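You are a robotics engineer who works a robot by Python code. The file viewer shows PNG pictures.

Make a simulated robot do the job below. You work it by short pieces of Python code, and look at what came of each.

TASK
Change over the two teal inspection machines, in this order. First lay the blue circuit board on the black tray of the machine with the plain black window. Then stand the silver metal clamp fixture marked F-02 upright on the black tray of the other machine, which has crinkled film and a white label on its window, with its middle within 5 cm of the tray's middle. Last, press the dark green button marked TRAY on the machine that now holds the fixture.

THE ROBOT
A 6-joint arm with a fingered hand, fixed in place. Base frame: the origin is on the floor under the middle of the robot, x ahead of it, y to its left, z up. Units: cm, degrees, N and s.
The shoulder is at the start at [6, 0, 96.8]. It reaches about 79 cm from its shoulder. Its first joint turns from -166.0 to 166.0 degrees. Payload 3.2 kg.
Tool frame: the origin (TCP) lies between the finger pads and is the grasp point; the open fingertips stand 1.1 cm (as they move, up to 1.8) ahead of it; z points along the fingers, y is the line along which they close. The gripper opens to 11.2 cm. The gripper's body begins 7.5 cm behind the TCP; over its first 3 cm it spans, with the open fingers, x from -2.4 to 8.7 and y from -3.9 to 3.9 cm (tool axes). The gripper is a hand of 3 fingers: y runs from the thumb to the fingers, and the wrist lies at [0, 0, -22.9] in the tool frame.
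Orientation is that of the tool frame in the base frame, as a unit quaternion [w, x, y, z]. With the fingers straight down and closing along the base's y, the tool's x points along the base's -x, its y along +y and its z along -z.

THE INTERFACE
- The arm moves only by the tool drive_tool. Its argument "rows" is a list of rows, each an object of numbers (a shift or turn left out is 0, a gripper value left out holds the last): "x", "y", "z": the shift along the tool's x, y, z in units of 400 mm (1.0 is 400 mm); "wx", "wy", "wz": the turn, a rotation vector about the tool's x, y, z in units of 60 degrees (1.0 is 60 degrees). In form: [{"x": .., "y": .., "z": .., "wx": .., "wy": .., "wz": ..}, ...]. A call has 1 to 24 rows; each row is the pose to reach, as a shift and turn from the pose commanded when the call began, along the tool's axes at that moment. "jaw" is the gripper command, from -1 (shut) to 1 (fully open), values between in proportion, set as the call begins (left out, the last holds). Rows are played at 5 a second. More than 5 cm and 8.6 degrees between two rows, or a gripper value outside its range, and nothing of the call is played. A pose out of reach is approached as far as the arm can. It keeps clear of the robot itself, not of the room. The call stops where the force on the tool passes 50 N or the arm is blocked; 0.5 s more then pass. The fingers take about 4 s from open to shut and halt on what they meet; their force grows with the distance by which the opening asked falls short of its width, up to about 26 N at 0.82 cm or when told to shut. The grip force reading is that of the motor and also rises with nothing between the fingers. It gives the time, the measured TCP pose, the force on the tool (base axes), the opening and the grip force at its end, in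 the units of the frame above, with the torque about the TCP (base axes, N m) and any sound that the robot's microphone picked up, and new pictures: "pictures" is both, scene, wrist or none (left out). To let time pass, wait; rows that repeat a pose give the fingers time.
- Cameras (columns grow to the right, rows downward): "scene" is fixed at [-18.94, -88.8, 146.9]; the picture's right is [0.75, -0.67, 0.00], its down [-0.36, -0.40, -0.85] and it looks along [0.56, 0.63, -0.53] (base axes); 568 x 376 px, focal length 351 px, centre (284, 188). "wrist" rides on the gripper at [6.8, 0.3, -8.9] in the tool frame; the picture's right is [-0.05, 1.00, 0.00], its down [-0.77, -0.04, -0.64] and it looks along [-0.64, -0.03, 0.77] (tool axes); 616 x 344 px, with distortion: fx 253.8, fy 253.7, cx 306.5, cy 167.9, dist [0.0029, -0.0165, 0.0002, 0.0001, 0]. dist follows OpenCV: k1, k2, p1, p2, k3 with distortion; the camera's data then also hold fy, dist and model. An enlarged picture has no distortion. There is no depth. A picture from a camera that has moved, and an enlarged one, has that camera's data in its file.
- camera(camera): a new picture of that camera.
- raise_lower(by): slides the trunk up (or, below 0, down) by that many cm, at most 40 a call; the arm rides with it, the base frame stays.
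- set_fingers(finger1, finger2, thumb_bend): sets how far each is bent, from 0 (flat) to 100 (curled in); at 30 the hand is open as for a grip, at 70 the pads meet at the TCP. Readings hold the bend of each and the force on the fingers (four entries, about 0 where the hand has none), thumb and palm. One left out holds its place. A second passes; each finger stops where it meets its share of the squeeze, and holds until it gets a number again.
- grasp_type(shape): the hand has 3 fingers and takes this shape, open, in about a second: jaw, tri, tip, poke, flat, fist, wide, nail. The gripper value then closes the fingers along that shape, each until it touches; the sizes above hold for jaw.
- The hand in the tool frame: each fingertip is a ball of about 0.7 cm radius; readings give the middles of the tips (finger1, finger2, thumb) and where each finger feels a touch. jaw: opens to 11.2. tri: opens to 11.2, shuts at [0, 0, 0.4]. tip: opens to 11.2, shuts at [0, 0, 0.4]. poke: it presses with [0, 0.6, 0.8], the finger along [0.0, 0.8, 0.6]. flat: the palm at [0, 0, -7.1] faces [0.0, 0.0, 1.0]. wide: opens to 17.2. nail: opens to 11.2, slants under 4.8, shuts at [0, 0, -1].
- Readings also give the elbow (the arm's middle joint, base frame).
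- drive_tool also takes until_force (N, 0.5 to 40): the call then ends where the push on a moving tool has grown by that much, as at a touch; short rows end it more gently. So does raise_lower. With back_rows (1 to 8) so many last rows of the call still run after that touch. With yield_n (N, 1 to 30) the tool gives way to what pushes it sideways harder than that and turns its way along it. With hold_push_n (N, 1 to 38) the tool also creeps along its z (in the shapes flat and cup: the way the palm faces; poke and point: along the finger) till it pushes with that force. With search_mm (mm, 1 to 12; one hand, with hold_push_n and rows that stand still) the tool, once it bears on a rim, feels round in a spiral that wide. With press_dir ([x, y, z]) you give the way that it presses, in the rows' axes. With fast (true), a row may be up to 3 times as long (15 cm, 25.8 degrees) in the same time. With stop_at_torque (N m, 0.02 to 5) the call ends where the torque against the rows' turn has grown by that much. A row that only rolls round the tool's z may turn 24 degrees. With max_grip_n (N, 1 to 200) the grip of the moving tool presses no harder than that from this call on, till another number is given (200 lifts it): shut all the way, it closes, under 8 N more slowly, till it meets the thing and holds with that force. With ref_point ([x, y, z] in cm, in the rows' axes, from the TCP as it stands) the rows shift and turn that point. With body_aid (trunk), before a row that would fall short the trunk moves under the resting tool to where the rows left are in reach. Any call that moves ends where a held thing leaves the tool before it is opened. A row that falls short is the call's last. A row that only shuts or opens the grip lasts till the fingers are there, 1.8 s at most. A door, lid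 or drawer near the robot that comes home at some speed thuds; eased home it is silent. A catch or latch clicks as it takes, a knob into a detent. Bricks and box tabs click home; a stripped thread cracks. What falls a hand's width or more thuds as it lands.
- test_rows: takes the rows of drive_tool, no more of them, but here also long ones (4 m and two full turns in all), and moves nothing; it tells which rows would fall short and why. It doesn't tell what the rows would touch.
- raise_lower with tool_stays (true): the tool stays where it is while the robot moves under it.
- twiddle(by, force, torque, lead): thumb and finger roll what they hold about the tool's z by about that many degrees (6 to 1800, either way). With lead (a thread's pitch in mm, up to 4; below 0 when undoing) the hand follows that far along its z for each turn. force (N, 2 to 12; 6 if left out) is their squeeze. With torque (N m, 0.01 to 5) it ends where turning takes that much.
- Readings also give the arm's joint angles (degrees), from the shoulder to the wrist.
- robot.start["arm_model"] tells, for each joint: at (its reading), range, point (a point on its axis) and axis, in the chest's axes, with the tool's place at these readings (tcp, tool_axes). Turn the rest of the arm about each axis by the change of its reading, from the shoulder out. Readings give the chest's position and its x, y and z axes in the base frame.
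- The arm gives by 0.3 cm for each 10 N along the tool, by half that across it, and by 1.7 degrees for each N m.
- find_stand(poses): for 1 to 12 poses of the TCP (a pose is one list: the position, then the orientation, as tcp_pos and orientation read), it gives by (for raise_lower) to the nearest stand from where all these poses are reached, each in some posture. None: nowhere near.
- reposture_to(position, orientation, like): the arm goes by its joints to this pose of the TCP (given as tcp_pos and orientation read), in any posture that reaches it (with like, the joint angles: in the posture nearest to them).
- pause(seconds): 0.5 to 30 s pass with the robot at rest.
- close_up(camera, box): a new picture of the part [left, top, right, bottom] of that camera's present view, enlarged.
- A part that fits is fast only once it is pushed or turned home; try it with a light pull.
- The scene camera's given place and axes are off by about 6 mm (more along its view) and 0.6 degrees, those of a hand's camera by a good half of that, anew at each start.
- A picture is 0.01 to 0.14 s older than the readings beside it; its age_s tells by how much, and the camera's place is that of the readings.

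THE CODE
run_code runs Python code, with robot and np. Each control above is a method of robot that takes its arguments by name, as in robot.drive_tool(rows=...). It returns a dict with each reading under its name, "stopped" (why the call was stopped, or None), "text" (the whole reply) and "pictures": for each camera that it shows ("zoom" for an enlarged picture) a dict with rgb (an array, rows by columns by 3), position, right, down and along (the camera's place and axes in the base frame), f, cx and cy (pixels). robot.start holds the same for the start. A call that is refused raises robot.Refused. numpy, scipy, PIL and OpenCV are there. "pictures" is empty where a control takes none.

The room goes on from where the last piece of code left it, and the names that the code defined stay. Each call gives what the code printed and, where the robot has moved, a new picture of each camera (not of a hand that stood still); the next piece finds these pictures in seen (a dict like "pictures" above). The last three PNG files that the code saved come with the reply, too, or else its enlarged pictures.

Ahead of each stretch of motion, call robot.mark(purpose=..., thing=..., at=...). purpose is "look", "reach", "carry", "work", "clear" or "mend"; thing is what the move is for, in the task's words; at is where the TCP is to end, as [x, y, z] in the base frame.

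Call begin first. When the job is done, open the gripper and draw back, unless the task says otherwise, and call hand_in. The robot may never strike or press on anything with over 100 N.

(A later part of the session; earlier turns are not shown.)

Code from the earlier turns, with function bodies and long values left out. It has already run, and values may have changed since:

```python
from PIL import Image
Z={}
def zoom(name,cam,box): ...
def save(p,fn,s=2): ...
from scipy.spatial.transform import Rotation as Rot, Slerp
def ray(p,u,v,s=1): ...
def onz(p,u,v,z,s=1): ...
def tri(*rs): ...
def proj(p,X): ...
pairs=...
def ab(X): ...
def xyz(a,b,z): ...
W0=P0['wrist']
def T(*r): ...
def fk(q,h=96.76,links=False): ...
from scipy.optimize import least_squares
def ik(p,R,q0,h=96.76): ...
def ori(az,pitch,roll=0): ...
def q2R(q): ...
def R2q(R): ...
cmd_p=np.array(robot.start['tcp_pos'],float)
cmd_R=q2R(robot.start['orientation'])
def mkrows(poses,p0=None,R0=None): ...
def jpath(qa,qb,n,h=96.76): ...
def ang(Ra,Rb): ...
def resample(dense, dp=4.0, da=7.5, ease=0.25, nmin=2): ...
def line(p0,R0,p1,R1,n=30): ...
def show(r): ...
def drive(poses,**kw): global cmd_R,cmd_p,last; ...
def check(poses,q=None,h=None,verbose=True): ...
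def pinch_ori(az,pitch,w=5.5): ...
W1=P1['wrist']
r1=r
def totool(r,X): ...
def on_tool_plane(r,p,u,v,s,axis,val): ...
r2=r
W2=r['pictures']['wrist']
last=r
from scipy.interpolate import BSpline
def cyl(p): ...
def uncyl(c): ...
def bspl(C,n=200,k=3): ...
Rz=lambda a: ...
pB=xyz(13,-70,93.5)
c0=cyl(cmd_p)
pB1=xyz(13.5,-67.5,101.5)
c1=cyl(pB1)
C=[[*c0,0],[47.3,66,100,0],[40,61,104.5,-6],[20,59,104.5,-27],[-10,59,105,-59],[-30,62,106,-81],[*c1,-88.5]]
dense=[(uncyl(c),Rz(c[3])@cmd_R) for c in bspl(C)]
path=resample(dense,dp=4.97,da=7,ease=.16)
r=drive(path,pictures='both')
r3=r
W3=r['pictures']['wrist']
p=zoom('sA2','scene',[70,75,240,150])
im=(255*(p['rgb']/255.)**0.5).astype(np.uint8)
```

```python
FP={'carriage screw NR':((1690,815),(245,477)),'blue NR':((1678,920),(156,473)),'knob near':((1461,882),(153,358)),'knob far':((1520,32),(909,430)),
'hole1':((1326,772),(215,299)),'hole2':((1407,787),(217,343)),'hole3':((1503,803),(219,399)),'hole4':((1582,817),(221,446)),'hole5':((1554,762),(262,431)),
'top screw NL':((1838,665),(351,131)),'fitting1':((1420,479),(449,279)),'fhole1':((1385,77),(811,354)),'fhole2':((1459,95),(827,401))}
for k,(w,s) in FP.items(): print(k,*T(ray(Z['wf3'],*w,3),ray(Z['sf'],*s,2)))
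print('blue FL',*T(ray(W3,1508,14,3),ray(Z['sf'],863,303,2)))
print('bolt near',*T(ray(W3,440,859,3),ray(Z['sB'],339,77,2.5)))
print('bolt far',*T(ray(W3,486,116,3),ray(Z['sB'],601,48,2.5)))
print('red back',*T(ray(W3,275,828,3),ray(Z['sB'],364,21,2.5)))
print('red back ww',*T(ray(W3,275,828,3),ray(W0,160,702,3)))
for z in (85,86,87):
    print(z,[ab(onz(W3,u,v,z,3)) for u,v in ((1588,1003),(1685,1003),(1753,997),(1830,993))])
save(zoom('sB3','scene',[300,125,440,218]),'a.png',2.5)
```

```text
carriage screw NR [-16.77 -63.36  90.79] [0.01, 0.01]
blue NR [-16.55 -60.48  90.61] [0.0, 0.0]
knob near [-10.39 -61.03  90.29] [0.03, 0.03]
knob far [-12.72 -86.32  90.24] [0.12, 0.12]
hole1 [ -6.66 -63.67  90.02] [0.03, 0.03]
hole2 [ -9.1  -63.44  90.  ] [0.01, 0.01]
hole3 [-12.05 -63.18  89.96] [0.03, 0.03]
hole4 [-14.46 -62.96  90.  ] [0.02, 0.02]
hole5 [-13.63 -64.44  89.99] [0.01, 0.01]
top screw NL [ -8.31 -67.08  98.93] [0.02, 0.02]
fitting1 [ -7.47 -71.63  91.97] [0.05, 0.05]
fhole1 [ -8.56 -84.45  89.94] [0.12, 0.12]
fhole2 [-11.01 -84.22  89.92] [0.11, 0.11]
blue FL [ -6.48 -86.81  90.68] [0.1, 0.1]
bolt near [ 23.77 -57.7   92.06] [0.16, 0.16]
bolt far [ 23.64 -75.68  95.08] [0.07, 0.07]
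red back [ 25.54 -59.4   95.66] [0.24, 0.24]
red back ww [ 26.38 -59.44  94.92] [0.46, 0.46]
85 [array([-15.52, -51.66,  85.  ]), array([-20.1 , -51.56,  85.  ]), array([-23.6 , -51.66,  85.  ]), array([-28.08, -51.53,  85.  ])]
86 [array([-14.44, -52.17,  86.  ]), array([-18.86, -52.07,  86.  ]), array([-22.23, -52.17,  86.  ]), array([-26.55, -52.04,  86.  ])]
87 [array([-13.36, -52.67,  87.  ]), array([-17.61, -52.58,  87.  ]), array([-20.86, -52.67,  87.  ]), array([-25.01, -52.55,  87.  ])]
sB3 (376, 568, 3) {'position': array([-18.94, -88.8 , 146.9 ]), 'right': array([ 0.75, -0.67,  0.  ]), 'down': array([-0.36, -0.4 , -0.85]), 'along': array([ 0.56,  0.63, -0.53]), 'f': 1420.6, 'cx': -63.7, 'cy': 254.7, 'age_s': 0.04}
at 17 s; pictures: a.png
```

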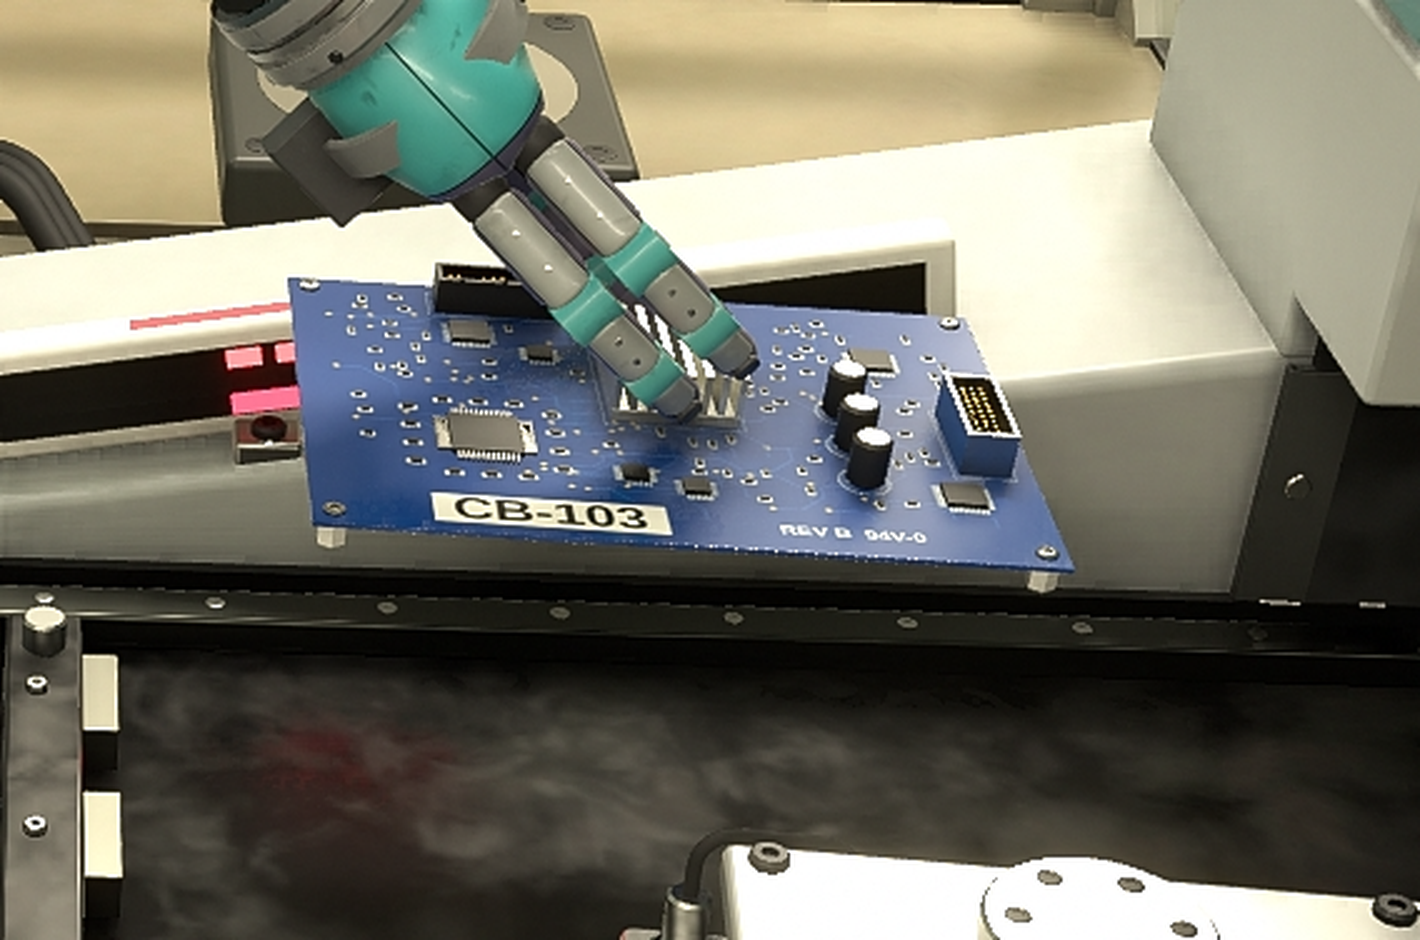

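```python
pB2=xyz(12.2,-70,90.8)
robot.mark(purpose='carry',thing='blue circuit board',at=[float(v) for v in xyz(12.2,-70,88)])
r=drive(resample(line(cmd_p,cmd_R,pB2,cmd_R),dp=2.5,ease=.3))
r=drive(resample(line(cmd_p,cmd_R,xyz(12.2,-70,86.2),cmd_R),dp=0.25,ease=0),until_force=3,pictures='both')
r4=r;W4=r['pictures']['wrist']
save(zoom('sB4','scene',[300,155,440,248]),'a.png',2.5)
```

```text
stopped None | time_s 18.8 | tcp_pos [58.03, -40.69, 90.89] | orientation [0.182, 0.88, -0.279, 0.339] | contact_force [-0.7, 0.4, -2.0] | ft_torque [0.05, 0.0, -0.03] | finger_gap 4.2 | grip_force 6.0 | bend [49.0, 53.0, 64.0] | finger forces [0.0, 6.5, 0.0, 0.1, 6.5, 0.0] | fingertips [[0.98, 3.54, 0.39], [-1.03, 2.92, 0.74], [-0.03, -1.95, 0.51]] | joint angles [35.5, 49.0, 0.0, 63.1, -25.0, 28.0, 95.9] | chest position [-0.06, 0.04, 96.76] | ab [ 12.26 -69.81  90.89]
   touch [None, [-0.96, 2.48, 0.78], [-0.1, -1.48, 0.48]]
   joints allow a turn about the tool's z of [70.0, -270.0]
err [-0.09  0.18  0.09] 0.36
stopped stopped in row 11: the force on the tool changed by as much as was asked; the commanded pose now lies on the row's line, as far along as the tool got | time_s 21.4 | tcp_pos [58.0, -40.74, 88.76] | orientation [0.183, 0.88, -0.278, 0.339] | contact_force [0.4, -0.1, 0.1] | ft_torque [-0.03, 0.03, -0.02] | finger_gap 4.2 | grip_force 6.4 | bend [49.0, 53.0, 64.0] | finger forces [0.1, 6.4, 0.0, 0.0, 6.5, 0.0] | fingertips [[0.98, 3.54, 0.39], [-1.03, 2.92, 0.74], [-0.03, -1.95, 0.51]] | joint angles [35.6, 50.5, 0.0, 64.7, -26.5, 24.6, 99.3] | chest position [-0.07, 0.06, 96.76] | ab [ 12.2  -69.82  88.76]
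   touch [None, [-0.85, 2.54, 0.72], [-0.17, -1.41, 0.55]]
   joints allow a turn about the tool's z of [70.0, -270.0]
   stopped in row 11 the force on the tool changed by as much as was asked; the commanded pose now lies on the row's line, as far along as the tool got
err [-0.12  0.13  2.56] 0.49
sB4 (376, 568, 3) {'position': array([-18.94, -88.8 , 146.9 ]), 'right': array([ 0.75, -0.67,  0.  ]), 'down': array([-0.36, -0.4 , -0.85]), 'along': array([ 0.56,  0.63, -0.53]), 'f': 1420.6, 'cx': -63.7, 'cy': 133.4, 'age_s': 0.02}
at 21 s; pictures: scene, wrist, a.png
```

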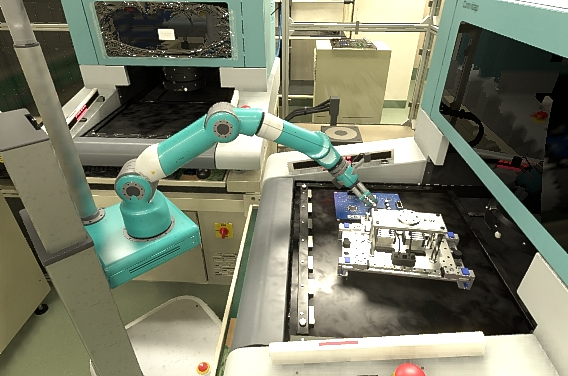

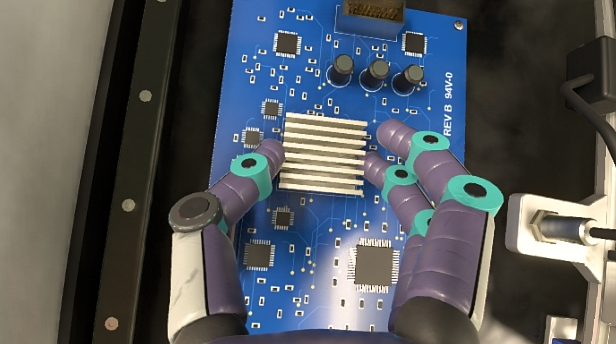

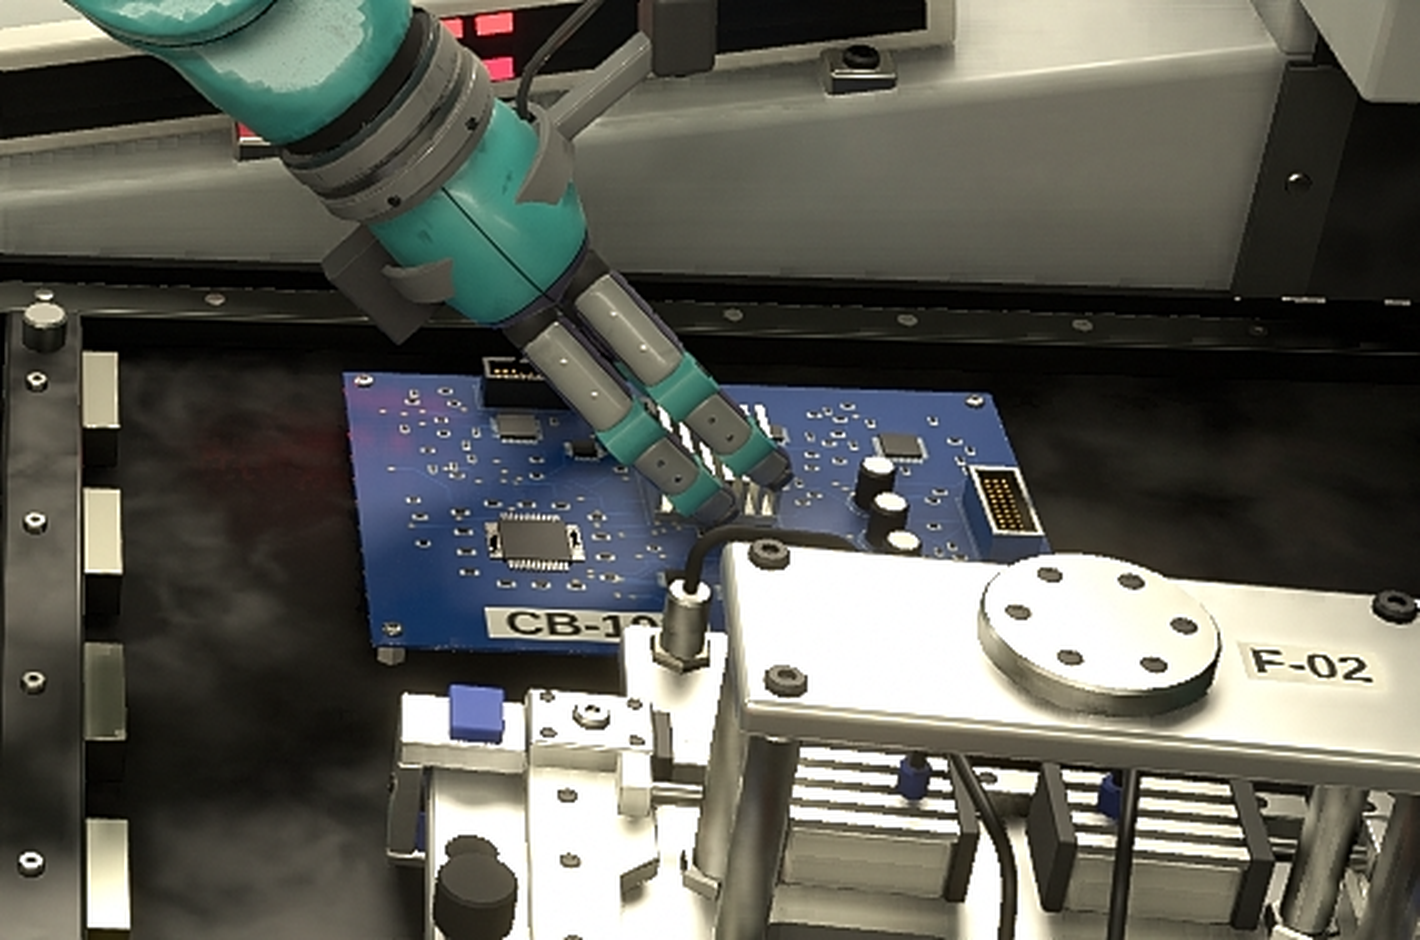

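```python
F={}
for k,(u,v,z) in {'sNL':(238,171,98.93),'sNR':(262,356,98.93),'sFL':(1163,247,98.93),'sFR':(1236,441,98.93),'cNL':(172,158,98.6),'cNR':(198,402,98.6),'cFL':(1210,243,98.6),'cFR':(1303,500,98.6),'disc':(728,272,99.45),'bNR':(194,441,97.8),'bFR':(1297,535,97.8),
 'postNR':(176,853,89.3),'postFL':(1027,733,89.3),'postNL':(155,650,89.3)}.items():
    F[k]=onz(Z['sf2'],u,v,z,2.5);print(k,ab(F[k]))
fc=np.mean([F[k] for k in ('sNL','sNR','sFL','sFR')],0);print('centre',ab(fc),cyl(fc))
d=F['sFL']+F['sFR']-F['sNL']-F['sNR'];faz=np.degrees(np.arctan2(d[1],d[0]));print('az',faz)
def tofx(X): return Rz(-faz)@(np.array(X)-[fc[0],fc[1],0])
for k in F: print(k,tofx(F[k]))
for k,(u,v,z) in {'footL':(89,587,86.1),'footR':(996,681,86.1),'footFarL':(95,342,86.1)}.items(): print(k,tofx(onz(Z['sf'],u,v,z,2)))
print('B tray')
for k,(u,v,z) in {'knobL':(238,161,88.5),'knobR':(232,768,88.5),'s1':(236,190,87.7),'s4':(233,404,87.7),'s7':(229,731,87.7),'clampnear':(285,778,87.3),'back far':(880,180,87.4),'back far outer':(905,180,87.4),'back near':(1270,800,87.4),'front cav':(190,400,87.4)}.items():
    print(k,ab(onz(Z['sB'],u,v,z,2.5)))
print('A tray')
for k,(u,v,z) in {'knobL':(232,770,86.3),'knobR':(1383,798,86.3),'s4':(805,803,85.5),'back top':(850,455,85.2),'back foot':(850,478,83.9),'back outer':(700,440,85.2)}.items():
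    print(k,ab(onz(Z['sA2'],u,v,z,3)))
for k,(u,v,y) in {'blk1':(397,343,.7),'blk2':(325,272,.7),'palmlow':(490,325,2.5),'flange':(335,220,1)}.items():
    print(k,on_tool_plane(r4,Z['sB4'],u,v,2.5,1,y))
p=zoom('sB5','scene',[400,150,568,340]);im=(255*(p['rgb']/255.)**0.5).astype(np.uint8);Image.fromarray(im).resize((1704,1128),Image.LANCZOS).save('a.png')
```

```text
sNL [ -8.42 -67.11  98.93]
sNR [-13.16 -66.68  98.93]
sFL [ -9.65 -80.92  98.93]
sFR [-14.4  -80.5   98.93]
cNL [ -7.66 -66.24  98.6 ]
cNR [-13.9  -65.67  98.6 ]
cFL [ -9.04 -81.9   98.6 ]
cFR [-15.31 -81.24  98.6 ]
disc [-11.37 -73.85  99.45]
bNR [-13.81 -65.73  97.8 ]
bFR [-15.12 -81.41  97.8 ]
postNR [-13.49 -66.64  89.3 ]
postFL [ -9.89 -80.89  89.3 ]
postNL [ -8.62 -67.04  89.3 ]
centre [-11.41 -73.8   98.93] [-57.68  71.3   98.93]
az -50.114859529432536
sNL [-6.94  2.38 98.93]
sNR [-6.93 -2.38 98.93]
sFL [ 6.94  2.39 98.93]
sFR [ 6.94 -2.39 98.93]
cNL [-7.86  3.06 98.6 ]
cNR [-7.88 -3.2  98.6 ]
cFL [ 7.85  3.08 98.6 ]
cFR [ 7.75 -3.22 98.6 ]
disc [ 0.04  0.04 99.45]
bNR [-7.83 -3.11 97.8 ]
bFR [ 7.91 -3.02 97.8 ]
postNR [-6.95 -2.72 89.3 ]
postFL [ 6.92  2.14 89.3 ]
postNL [-6.98  2.17 89.3 ]
footL [-14.64  -7.36  86.1 ]
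footR [14.63 -7.24 86.1 ]
footFarL [-14.63   5.41  86.1 ]
B tray
knobL [ 17.81 -50.46  88.5 ]
knobR [-32.13 -50.57  88.5 ]
s1 [ 15.29 -50.36  87.7 ]
s4 [ -7.2  -50.39  87.7 ]
s7 [-29.58 -50.43  87.7 ]
clampnear [-31.61 -52.93  87.3 ]
back far [ 19.55 -95.51  87.4 ]
back far outer [ 19.65 -97.26  87.4 ]
back near [-30.43 -95.57  87.4 ]
front cav [ -6.63 -47.92  87.4 ]
A tray
knobL [59.44 40.32 86.3 ]
knobR [59.27 -9.68 86.3 ]
s4 [59.18 15.31 85.5 ]
back top [104.88  30.46  85.2 ]
back foot [104.94  30.75  83.9 ]
back outer [106.88  39.53  85.2 ]
blk1 [-4.26  0.7  -8.93]
blk2 [ -4.2    0.7  -12.12]
palmlow [-1.78  2.5  -8.3 ]
flange [ -2.88   1.   -13.24]
sB5 (376, 568, 3) {'position': array([-18.94, -88.8 , 146.9 ]), 'right': array([ 0.75, -0.67,  0.  ]), 'down': array([-0.36, -0.4 , -0.85]), 'along': array([ 0.56,  0.63, -0.53]), 'f': 695.4, 'cx': 6.0, 'cy': 75.2, 'age_s': 0.02}
at 21 s; pictures: a.png
```

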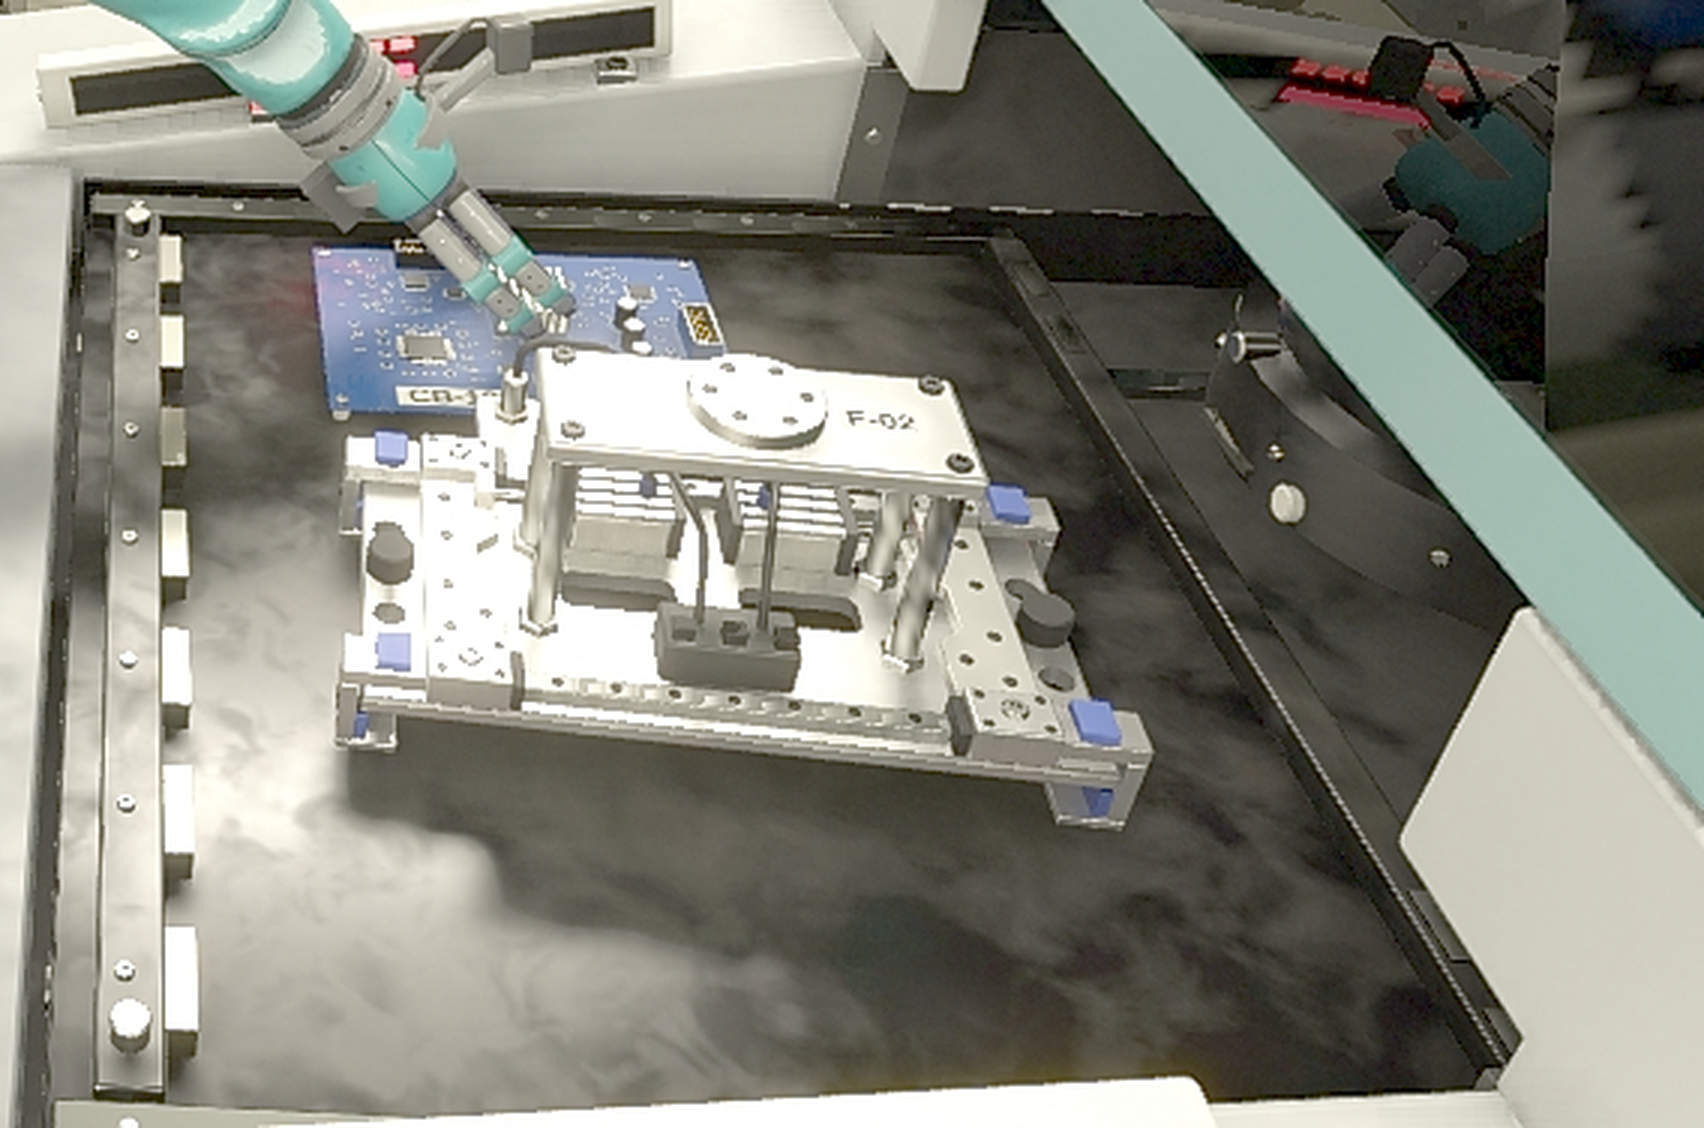

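```python
def fx(s,l,z): return np.array([fc[0],fc[1],0])+Rz(faz)@np.array([s,l,z])
pF=fx(-8,0,103);print(ab(pF))
a0=ab(cmd_p);aF=ab(pF)
C=[[*a0,-45.5,45,-10.3],[12.2,-67.5,93.5,-45.5,45,-10.3],[11,-63,102,-45.5,44,-10.3],[2,-62,106,-47,40,-10],[-8,-62.5,106,-50,30,-9],[*aF,faz-1.5,21,-8.6]]
dense=[(cmd_p,cmd_R)]+[(xyz(*c[:3]),ori(*c[3:])) for c in bspl(C)[3:]]
path=resample(dense,dp=3,da=4,ease=.25);print(len(path));check(path)
print(robot.test_rows(rows=mkrows(path))['text'])
q=check(path,verbose=False)
check(resample(line(*path[-1],fx(-1,0,97.5),path[-1][1]),dp=1.5),q)
```

```text
[-10.69 -65.84 103.  ]
18
[ 12.2  -69.68  89.05] [ 36.  50.   0.  65. -26.  25.  99.] 0.0
[ 12.19 -69.26  89.91] [ 36.  48.   0.  66. -26.  25.  98.] 0.0
[ 12.14 -68.55  91.33] [ 36.  46.   0.  68. -25.  26.  98.] 0.0
[ 11.98 -67.54  93.32] [ 35.  42.   0.  71. -25.  27.  97.] 0.0
[ 11.59 -66.3   95.79] [ 36.  38.   0.  73. -24.  29.  95.] 0.0
[ 10.9  -65.05  98.28] [ 36.  33.   0.  76. -23.  30.  92.] 0.0
[  9.74 -63.91 100.64] [ 37.  29.   0.  78. -21.  32.  89.] 0.0
[  7.9  -63.05 102.65] [ 40.  26.   0.  79. -18.  32.  85.] 0.0
[  5.48 -62.55 104.09] [ 43.  24.   0.  81. -14.  31.  80.] 0.0
[  2.76 -62.33 104.98] [46. 22.  0. 82. -9. 29. 75.] 0.0
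[ -0.07 -62.29 105.49] [50. 21.  0. 84. -2. 25. 68.] 0.0
[ -2.92 -62.42 105.69] [54. 21.  0. 86.  8. 21. 59.] 0.0
[ -5.73 -62.89 105.48] [57. 22.  0. 87. 25. 16. 44.] 0.0
[ -7.98 -63.71 104.86] [60. 24.  0. 88. 55. 11. 17.] 0.0
[ -9.36 -64.55 104.14] [ 61.  26.   0.  89.  88.  11. -16.] 0.0
[-10.15 -65.24 103.54] [ 62.  28.   0.  89. 110.  12. -39.] 0.0
[-10.57 -65.68 103.14] [ 62.  29.   0.  89. 120.  14. -50.] 0.0
[-10.69 -65.84 103.  ] [ 62.  30.   0.  89. 123.  14. -53.] 0.0
every row is in reach
fingertips at the last pose, as now bent (base frame): [[36.9, -57.1, 104.2], [36.9, -56.5, 102.1], [40.7, -53.3, 102.4]]
[-10.72 -66.13 102.77] [ 62.  31.   0.  88. 123.  14. -53.] 0.0
[-10.8  -67.   102.08] [ 62.  33.   0.  86. 124.  14. -54.] 0.0
[-10.9  -68.16 101.17] [ 62.  36.   0.  83. 124.  14. -54.] 0.0
[-11.01 -69.32 100.25] [ 61.  38.   0.  80. 124.  13. -53.] 0.0
[-11.11 -70.48  99.33] [ 61.  41.   0.  76. 123.  13. -52.] 0.0
[-11.21 -71.65  98.42] [ 61.  45.   0.  73. 121.  12. -49.] 0.0
[-11.29 -72.52  97.73] [ 61.  47.   0.  69. 119.  11. -47.] 0.0
[-11.32 -72.81  97.5 ] [ 60.  48.   0.  68. 118.  11. -45.] 0.0
at 21 s; pictures: scene, wrist
```

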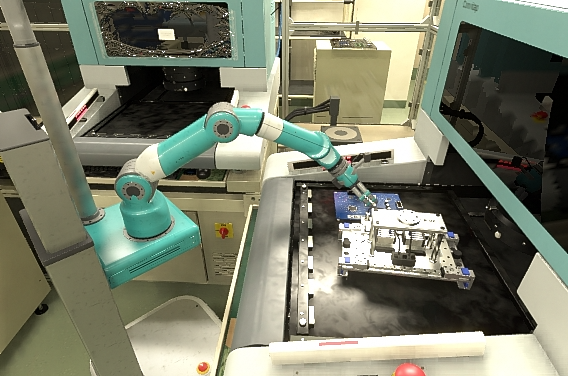

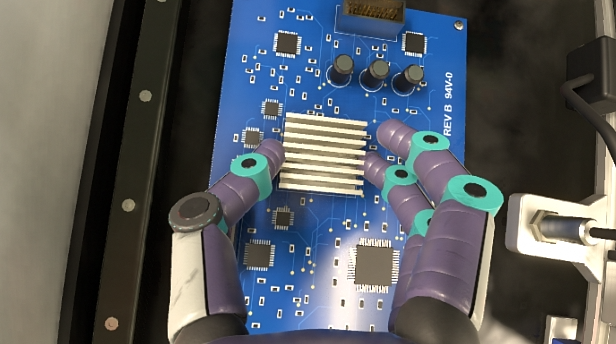

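```python
def resample_j(dense,dp=4.0,da=7.5,dq=11,ease=0.25,nmin=2,q=None):
    q=np.array(last['joint angles']) if q is None else q;h=last['chest position'][2];Q=[]
    for p,R in dense:
        q,e=ik(p,R,q,h);Q.append(q)
    s=[0]
    for i in range(len(dense)-1):
        (p0,R0),(p1,R1)=dense[i],dense[i+1]
        s.append(s[-1]+max(np.linalg.norm([np.linalg.norm(p1-p0)/dp,ang(R0,R1)/da,np.abs(Q[i+1]-Q[i]).max()/dq],4),1e-6))
    s=np.array(s);n=max(nmin,int(np.ceil(s[-1]/(1-ease))))
    t=np.linspace(0,1,n+1)[1:];v=1/(1-ease)
    u=np.where(t<ease,v*t*t/(2*ease),np.where(t>1-ease,1-v*(1-t)**2/(2*ease),v*(t-ease/2)))
    u=np.clip(u*s[-1],0,s[-1])
    P=np.array([p for p,_ in dense]);sl=Slerp(s,Rot.from_matrix([R for _,R in dense]))
    return [(np.array([np.interp(x,s,P[:,k]) for k in range(3)]),sl(x).as_matrix()) for x in u]
robot.mark(purpose='clear',thing='blue circuit board',at=[float(v) for v in cmd_p])
r=drive([(cmd_p,cmd_R)],jaw=0.15)
save(zoom('wb6','wrist',[160,60,460,230]),'a.png',2)
C[-2][4]=34;C[-1][4]=29
dense=[(cmd_p,cmd_R)]+[(xyz(*c[:3]),ori(*c[3:])) for c in bspl(C,80)[1:]]
path=resample_j(dense,dp=3.2,da=4,ease=.25);print(len(path))
if r['finger_gap']>5.8 and max(r['finger forces'])<0.6:
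    robot.mark(purpose='reach',thing='clamp fixture F-02',at=[float(v) for v in fx(-1,0,97.5)])
    r=drive(path,jaw=0.6,max_grip_n=200,pictures='both');r5=r;W5=r['pictures']['wrist']
    save(W5,'b.png',3)
    save(zoom('sB6','scene',[300,160,480,280]),'c.png',2.5)
```

```text
stopped None | time_s 23.3 | tcp_pos [57.99, -40.74, 88.76] | orientation [0.182, 0.88, -0.278, 0.339] | contact_force [0.5, -0.2, 0.7] | ft_torque [-0.02, 0.01, 0.02] | finger_gap 6.78 | grip_force 0.1 | bend [47.0, 47.0, 45.0] | finger forces [0.1, 0.0, 0.1, 0.0, 0.1, 0.0] | fingertips [[0.98, 3.93, 0.45], [-1.01, 3.93, 0.47], [-0.01, -4.0, 0.35]] | joint angles [35.6, 50.5, 0.0, 64.8, -26.4, 24.6, 99.2] | chest position [-0.07, 0.05, 96.76] | ab [ 12.2  -69.81  88.76]
   mean force [0.16, 0.06, 0.02]
   joints allow a turn about the tool's z of [70.0, -270.0]
err [-0.01  0.    0.  ] 0.11
wb6 (346, 616, 3) {'position': array([ 57.53, -39.04,  99.88]), 'right': array([-0.64, -0.76,  0.1 ]), 'down': array([-0.77,  0.63, -0.09]), 'along': array([ 0.01, -0.13, -0.99]), 'f': 515.7, 'cx': 300.7, 'cy': 220.1, 'age_s': 0.028}
18
stopped None | time_s 27.4 | tcp_pos [38.84, -54.15, 102.85] | orientation [0.25, 0.804, -0.316, 0.437] | contact_force [-0.1, 0.3, -0.8] | ft_torque [-0.01, 0.0, 0.02] | finger_gap 8.97 | grip_force 0.0 | bend [38.0, 38.0, 38.0] | finger forces [0.0, 0.0, 0.0, 0.0, 0.1, 0.0] | fingertips [[0.98, 5.12, 0.54], [-1.08, 5.11, 0.56], [0.02, -5.26, 0.39]] | joint angles [62.0, 31.1, 0.0, 79.9, 43.2, 14.8, 26.5] | chest position [-0.08, 0.05, 96.76] | ab [-10.83 -65.75 102.85]
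   joints allow a turn about the tool's z of [150.0, -200.0]
err [-0.15 -0.04 -0.15] 0.64
sB6 (376, 568, 3) {'position': array([-18.94, -88.8 , 146.9 ]), 'right': array([ 0.75, -0.67,  0.  ]), 'down': array([-0.36, -0.4 , -0.85]), 'along': array([ 0.56,  0.63, -0.53]), 'f': 1101.0, 'cx': -48.1, 'cy': 87.7, 'age_s': 0.045}
at 27 s; pictures: scene, wrist, a.png, b.png, c.png
```

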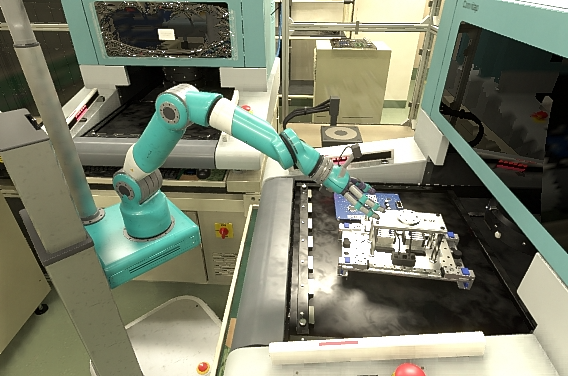

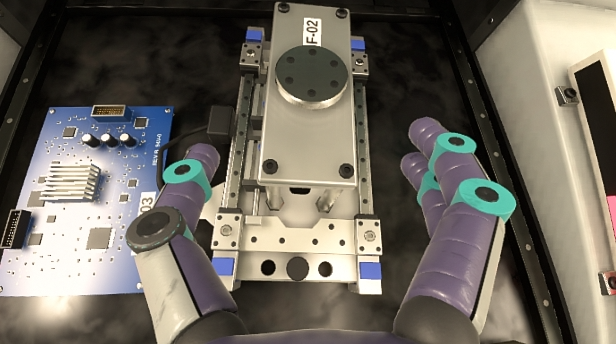

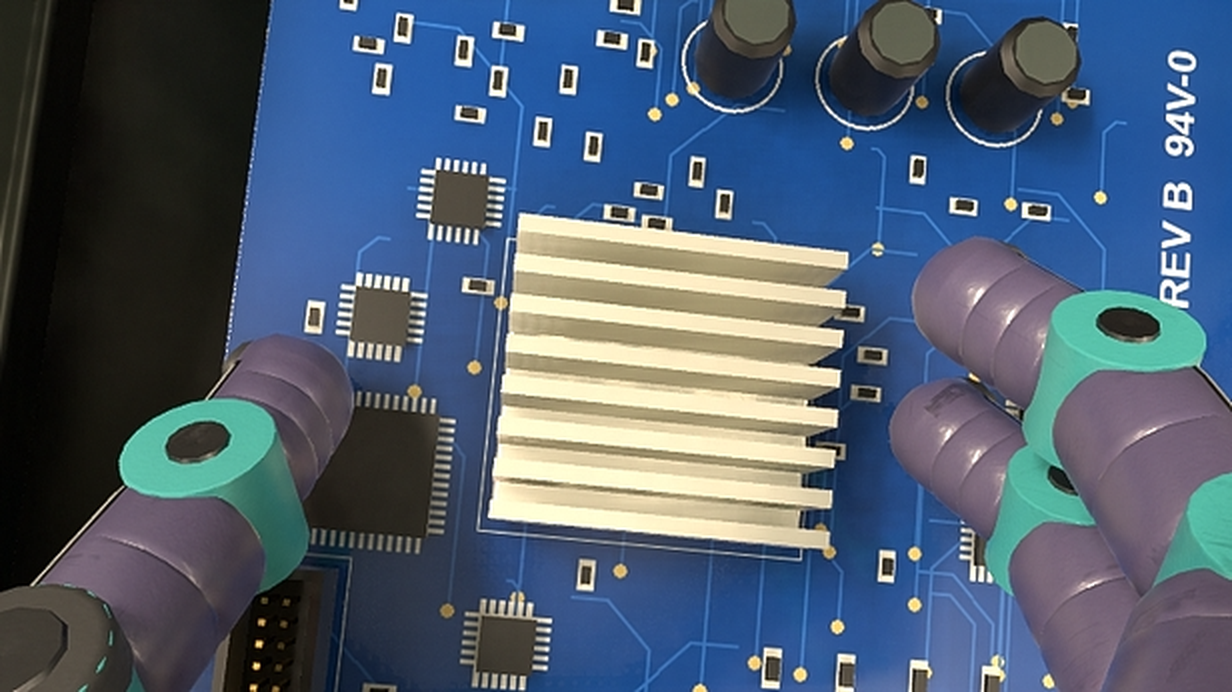

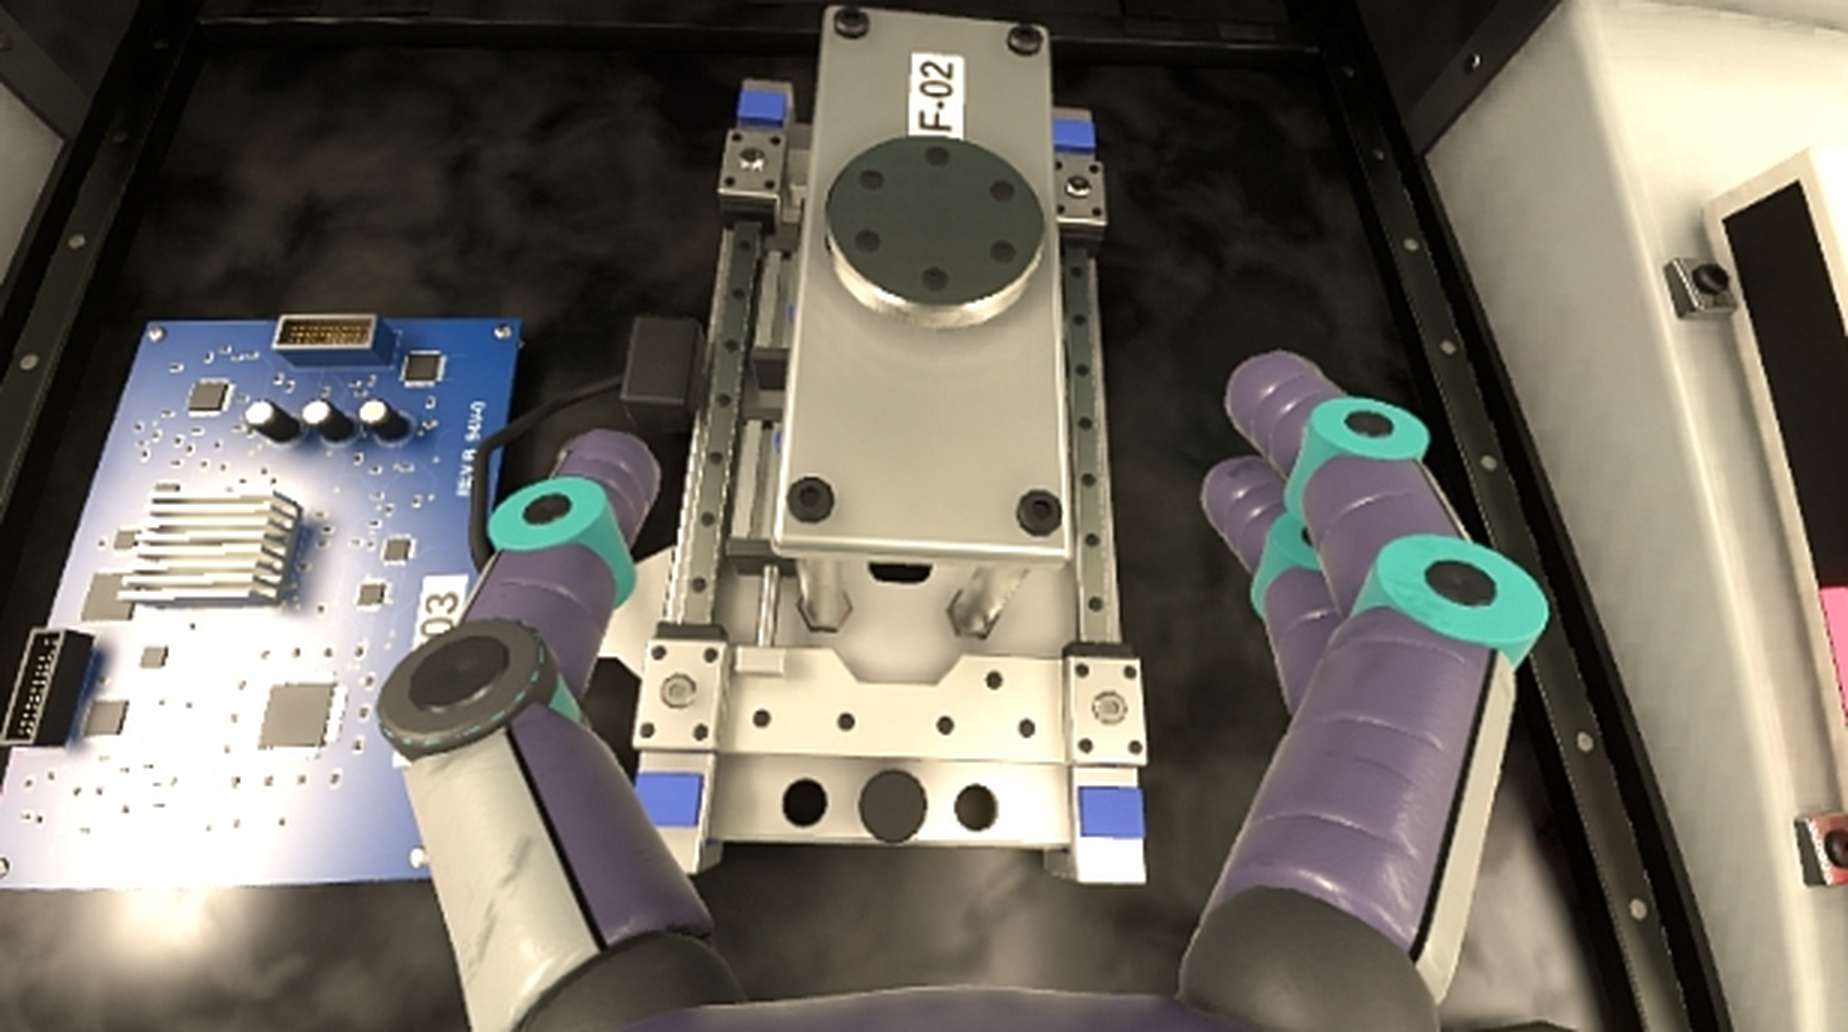

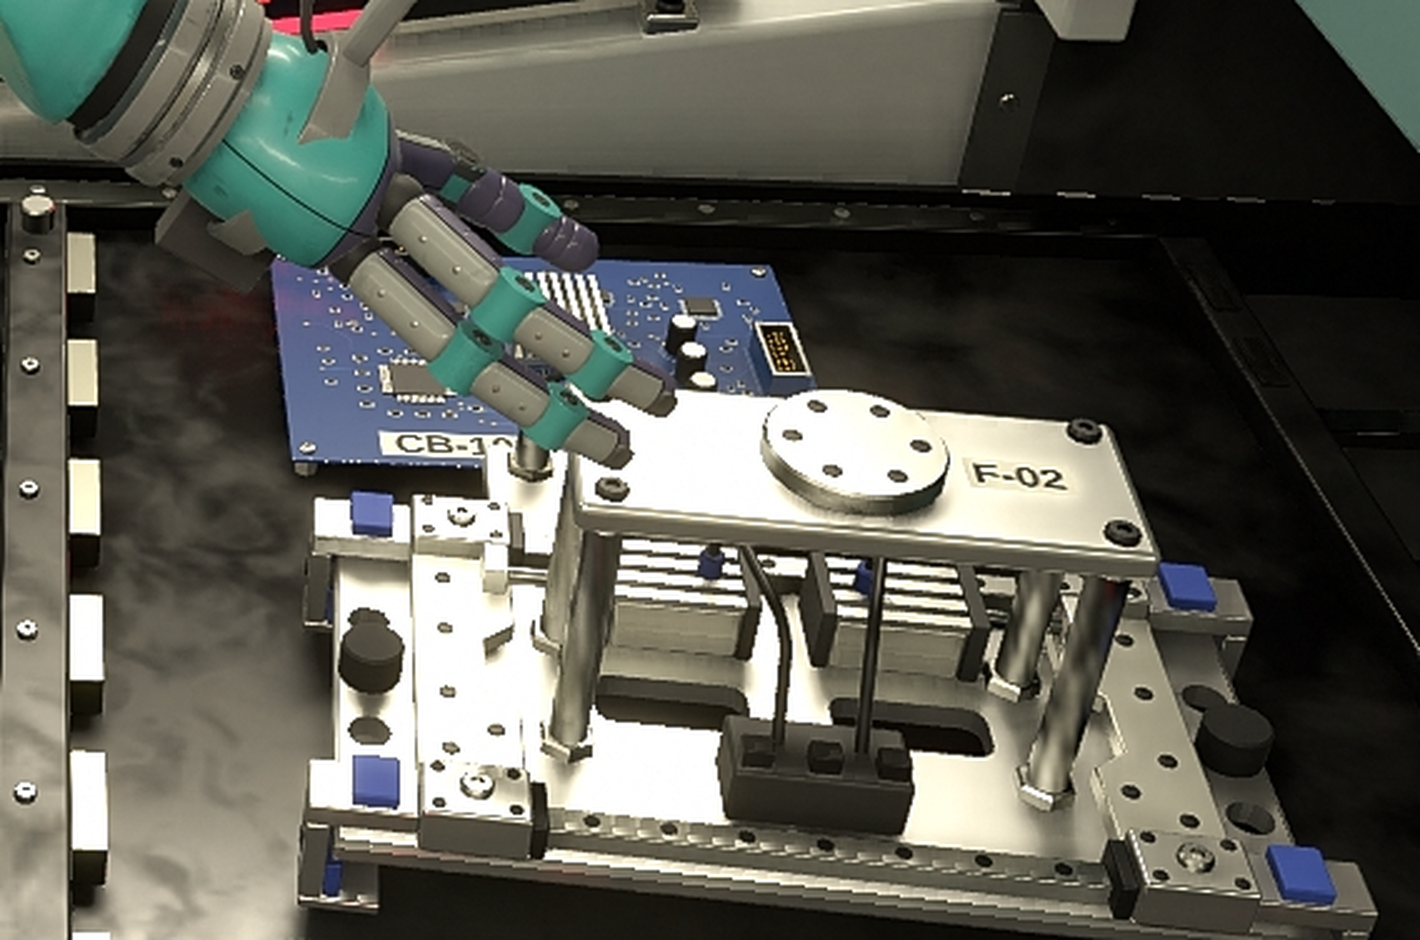

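```python
# observations: name -> list of (picture, u, v, scale, kind)
O={}
def add(k,*obs): O.setdefault(k,[]).extend(obs)
for k,(a,b) in pairs.items():
    if k!='screw BR': add(k,(Z['sb'],*a,2,'s'),(Z['wb'],*b,2,'w'))
for k,w in {'board FL':(673,704),'board FR':(1177,748),'screw FL':(698,684),'screw FR':(1158,724),'chip':(1023,554),'rs1':(1092,971),'rs2':(803,965)}.items(): add(k,(W1,*w,3,'w'))
add('BR',(W1,1222,88,3,'w'),(Z['sb2'],1281,276,2.5,'s'));add('BL',(W1,766,14,3,'w'),(Z['sb2'],458,248,2.5,'s'))
for k,(w,s,w2) in {'hsFL':((842,397),(448,421),(523,661)),'hsFR':((998,413),(701,427),(952,703)),'hsBR':((1008,279),(765,345),(982,326)),'hsBL':((859,260),(514,338),(564,278))}.items():
    add(k,(W1,*w,3,'w'),(Z['sb2'],*s,2.5,'s'),(Z['wb2'],*w2,2.5,'w'))
for k,(w,s) in FP.items(): add(k,(Z['wf3'],*w,3,'w'),(Z['sf'],*s,2,'s'))
for k,w in {'carriage screw NR':(1109,707),'blue NR':(1112,813),'knob near':(893,808),'hole1':(761,718),'hole2':(846,721),'hole3':(945,725),'hole4':(1026,728),'hole5':(993,680),'top screw NL':(811,496)}.items(): add(k,(W5,*w,3,'w'))
for k,(w,s) in {'sNR':((1041,509),(262,355)),'sFL':((851,19),(1163,247)),'sFR':((1026,36),(1238,440)),'d1':((934,279),(606,261)),'d2':((867,241),(652,206)),'d3':((871,180),(772,216)),'d4':((937,156),(850,282)),'d5':((1002,190),(806,339)),'d6':((1003,251),(682,328))}.items():
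    add(k,(W5,*w,3,'w'),(Z['sf2'],*s,2.5,'s'))
add('cs NL',(W5,678,691,3,'w'),(Z['sf'],232,242,2,'s'));add('cs FR',(W5,1079,185,3,'w'),(Z['sf'],872,541,2,'s'))
add('B board FR',(W5,420,857,3,'w'),(Z['sB6'],308,448,2.5,'s'));add('B board BL',(W5,156,332,3,'w'),(Z['sB6'],759,271,2.5,'s'))
add('th dip',(W5,546,508,3,'w'),(Z['sB6'],542,200,2.5,'s'));add('f1 pip',(W5,1461,582,3,'w'),(Z['sB6'],523,284,2.5,'s'));add('f1 dip',(W5,1372,423,3,'w'),(Z['sB6'],613,345,2.5,'s'));add('th pip',(W5,460,671,3,'w'),(Z['sB6'],467,152,2.5,'s'))
add('bolt near',(W3,440,859,3,'w'),(Z['sB'],339,77,2.5,'s'));add('bolt far',(W3,486,116,3,'w'),(Z['sB4'],860,52,2.5,'s'))
add('red back',(W3,275,828,3,'w'),(Z['sB'],364,21,2.5,'s'),(W0,160,702,3,'w'))
def tw(r,t): return np.array(r['tcp_pos'])+q2R(r['orientation'])@np.array(t)
KN=[(tw(r5,[1,5.12,.5]),(W5,1276,400,3,'w')),(tw(r5,[-1,5.12,.5]),(W5,1243,497,3,'w')),(tw(r5,[0,-5.24,.39]),(W5,610,478,3,'w')),
    (tw(r2,[1,3.58,.42]),(Z['wb2'],1188,378,2.5,'w')),(tw(r2,[-1,3.58,.42]),(Z['wb2'],1154,541,2.5,'w')),(tw(r2,[0,-3.75,.34]),(Z['wb2'],384,497,2.5,'w')),
    (tw(r5,[0,-5.24,.39]),(Z['sB6'],576,247,2.5,'s'))]
def corr(p,kind,x):
    c=x[0:6] if kind=='s' else x[6:12]
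    M=np.c_[p['right'],p['down'],p['along']];M2=M@Rot.from_rotvec(np.radians(c[3:])).as_matrix()
    q=dict(p);q['position']=p['position']+M@c[:3];q['right'],q['down'],q['along']=M2.T
    return q
names=list(O)
def res_one(X,o,x):
    org,d=ray(corr(o[0],o[4],x),o[1],o[2],o[3]);return np.cross(X-org,d)
def resid(x):
    out=[x[0:3]/[.6,.6,1.0],x[3:6]/.6,x[6:9]/[.35,.35,.5],x[9:12]/.35]
    for k in names:
        rs=[ray(corr(o[0],o[4],x),o[1],o[2],o[3]) for o in O[k]];X,_=tri(*rs)
        out+= [np.cross(X-o,d)/.12 for o,d in rs]
    for X,o in KN: out.append(res_one(X,o,x)/.12)
    return np.concatenate(out)
sol=least_squares(resid,np.zeros(12),loss='soft_l1');CX=sol.x;print(CX,np.sqrt(np.mean(resid(np.zeros(12))**2)),np.sqrt(np.mean(sol.fun**2)))
PX={k:tri(*[ray(corr(o[0],o[4],CX),o[1],o[2],o[3]) for o in O[k]]) for k in names}
for k in names: print(k,ab(PX[k][0]),PX[k][1])
for k in ('th dip','th pip','f1 dip','f1 pip'): print(k,totool(r5,PX[k][0]))
for X,o in KN: print(np.linalg.norm(res_one(X,o,CX)).round(2),end=' ')
for rr,pp in ((robot.start,W0),(r1,W1),(r2,W2),(r3,W3),(r4,W4),(r5,W5)): print(totool(rr,pp['position']))
```

```text
[-0.37  0.13 -0.48  0.01  0.13 -0.2  -0.23  0.1  -0.56  0.35 -0.03  0.  ] 0.7141868629369224 0.22831327774059434
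board FL [64.88  4.41 84.72] [0.04, 0.07, 0.04]
board FR [64.46 -9.65 84.62] [0.15, 0.08, 0.08]
screw FL [65.45  3.81 84.84] [0.04, 0.06, 0.02]
screw FR [65.04 -8.95 84.81] [0.03, 0.05, 0.04]
chip [69.51 -4.72 84.96] [0.04, 0.06, 0.05]
TRAY [ 59.87 -23.11  88.71] [0.04, 0.04]
STOP [ 64.47 -23.13  89.52] [0.0, 0.0]
knob [58.89 -9.62 86.33] [0.01, 0.01]
rs1 [58.72 -7.11 85.45] [0.01, 0.01, 0.0]
rs2 [58.73  0.41 85.46] [0.04, 0.06, 0.05]
rail1 [ 58.86 -12.78  85.18] [0.03, 0.03]
rail2 [ 64.29 -12.79  85.24] [0.01, 0.01]
rail3 [ 69.7  -12.78  85.26] [0.01, 0.01]
rail4 [ 75.15 -12.76  85.3 ] [0.01, 0.01]
BR [ 84.35 -10.18  84.85] [0.03, 0.03]
BL [84.83  3.79 84.78] [0.0, 0.0]
hsFL [73.29  0.6  86.37] [0.07, 0.04, 0.06]
hsFR [73.18 -3.46 86.42] [0.07, 0.02, 0.08]
hsBR [76.87 -3.56 86.35] [0.03, 0.0, 0.03]
hsBL [76.98  0.5  86.33] [0.04, 0.01, 0.03]
carriage screw NR [-17.09 -63.3   90.87] [0.03, 0.01, 0.02]
blue NR [-16.83 -60.4   90.66] [0.03, 0.02, 0.01]
knob near [-10.6  -60.94  90.31] [0.01, 0.01, 0.02]
knob far [-12.88 -86.53  90.4 ] [0.03, 0.03]
hole1 [ -6.82 -63.62  90.02] [0.01, 0.01, 0.01]
hole2 [ -9.31 -63.4   90.01] [0.01, 0.0, 0.01]
hole3 [-12.28 -63.13  90.  ] [0.01, 0.02, 0.01]
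hole4 [-14.73 -62.91  90.04] [0.01, 0.02, 0.01]
hole5 [-13.87 -64.4   90.03] [0.02, 0.01, 0.02]
top screw NL [ -8.7  -67.02  99.08] [0.04, 0.05, 0.05]
fitting1 [ -7.66 -71.67  92.04] [0.01, 0.01]
fhole1 [ -8.68 -84.65  90.07] [0.02, 0.02]
fhole2 [-11.16 -84.41  90.06] [0.03, 0.03]
sNR [-13.48 -66.6   99.09] [0.01, 0.01]
sFL [ -9.94 -80.88  99.11] [0.0, 0.0]
sFR [-14.72 -80.47  99.12] [0.01, 0.01]
d1 [-11.55 -71.98  99.63] [0.01, 0.01]
d2 [-10.09 -73.    99.64] [0.0, 0.0]
d3 [-10.25 -74.78  99.64] [0.0, 0.0]
d4 [-11.86 -75.54  99.64] [0.01, 0.01]
d5 [-13.35 -74.51  99.66] [0.01, 0.01]
d6 [-13.19 -72.73  99.66] [0.0, 0.0]
cs NL [ -4.57 -64.4   90.95] [0.0, 0.0]
cs FR [-18.9  -83.07  90.97] [0.02, 0.02]
B board FR [  3.63 -60.33  87.21] [0.0, 0.0]
B board BL [ 16.24 -79.04  87.35] [0.01, 0.01]
th dip [ -5.34 -65.22 103.47] [0.02, 0.02]
f1 pip [-15.32 -62.82 106.96] [0.0, 0.0]
f1 dip [-16.03 -65.24 105.6 ] [0.01, 0.01]
th pip [ -5.29 -62.78 105.04] [0.04, 0.04]
bolt near [ 24.28 -57.55  91.86] [0.0, 0.0]
bolt far [ 24.21 -75.82  95.1 ] [0.02, 0.02]
red back [ 26.24 -59.25  95.42] [0.09, 0.06, 0.06]
th dip [ 0.77 -5.34 -1.29]
th pip [ 0.9  -5.1  -4.18]
f1 dip [ 1.63  5.52 -1.31]
f1 pip [ 1.66  5.08 -4.14]
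0.11 0.04 0.02 0.16 0.21 0.12 0.13 [ 6.93  0.41 -9.04]
[ 6.86  0.35 -9.04]
[ 7.04  0.33 -9.04]
[ 6.75  0.42 -8.82]
[ 6.86  0.44 -8.92]
[ 6.84  0.32 -8.87]
at 27 s; pictures: none, as the robot has not moved
```

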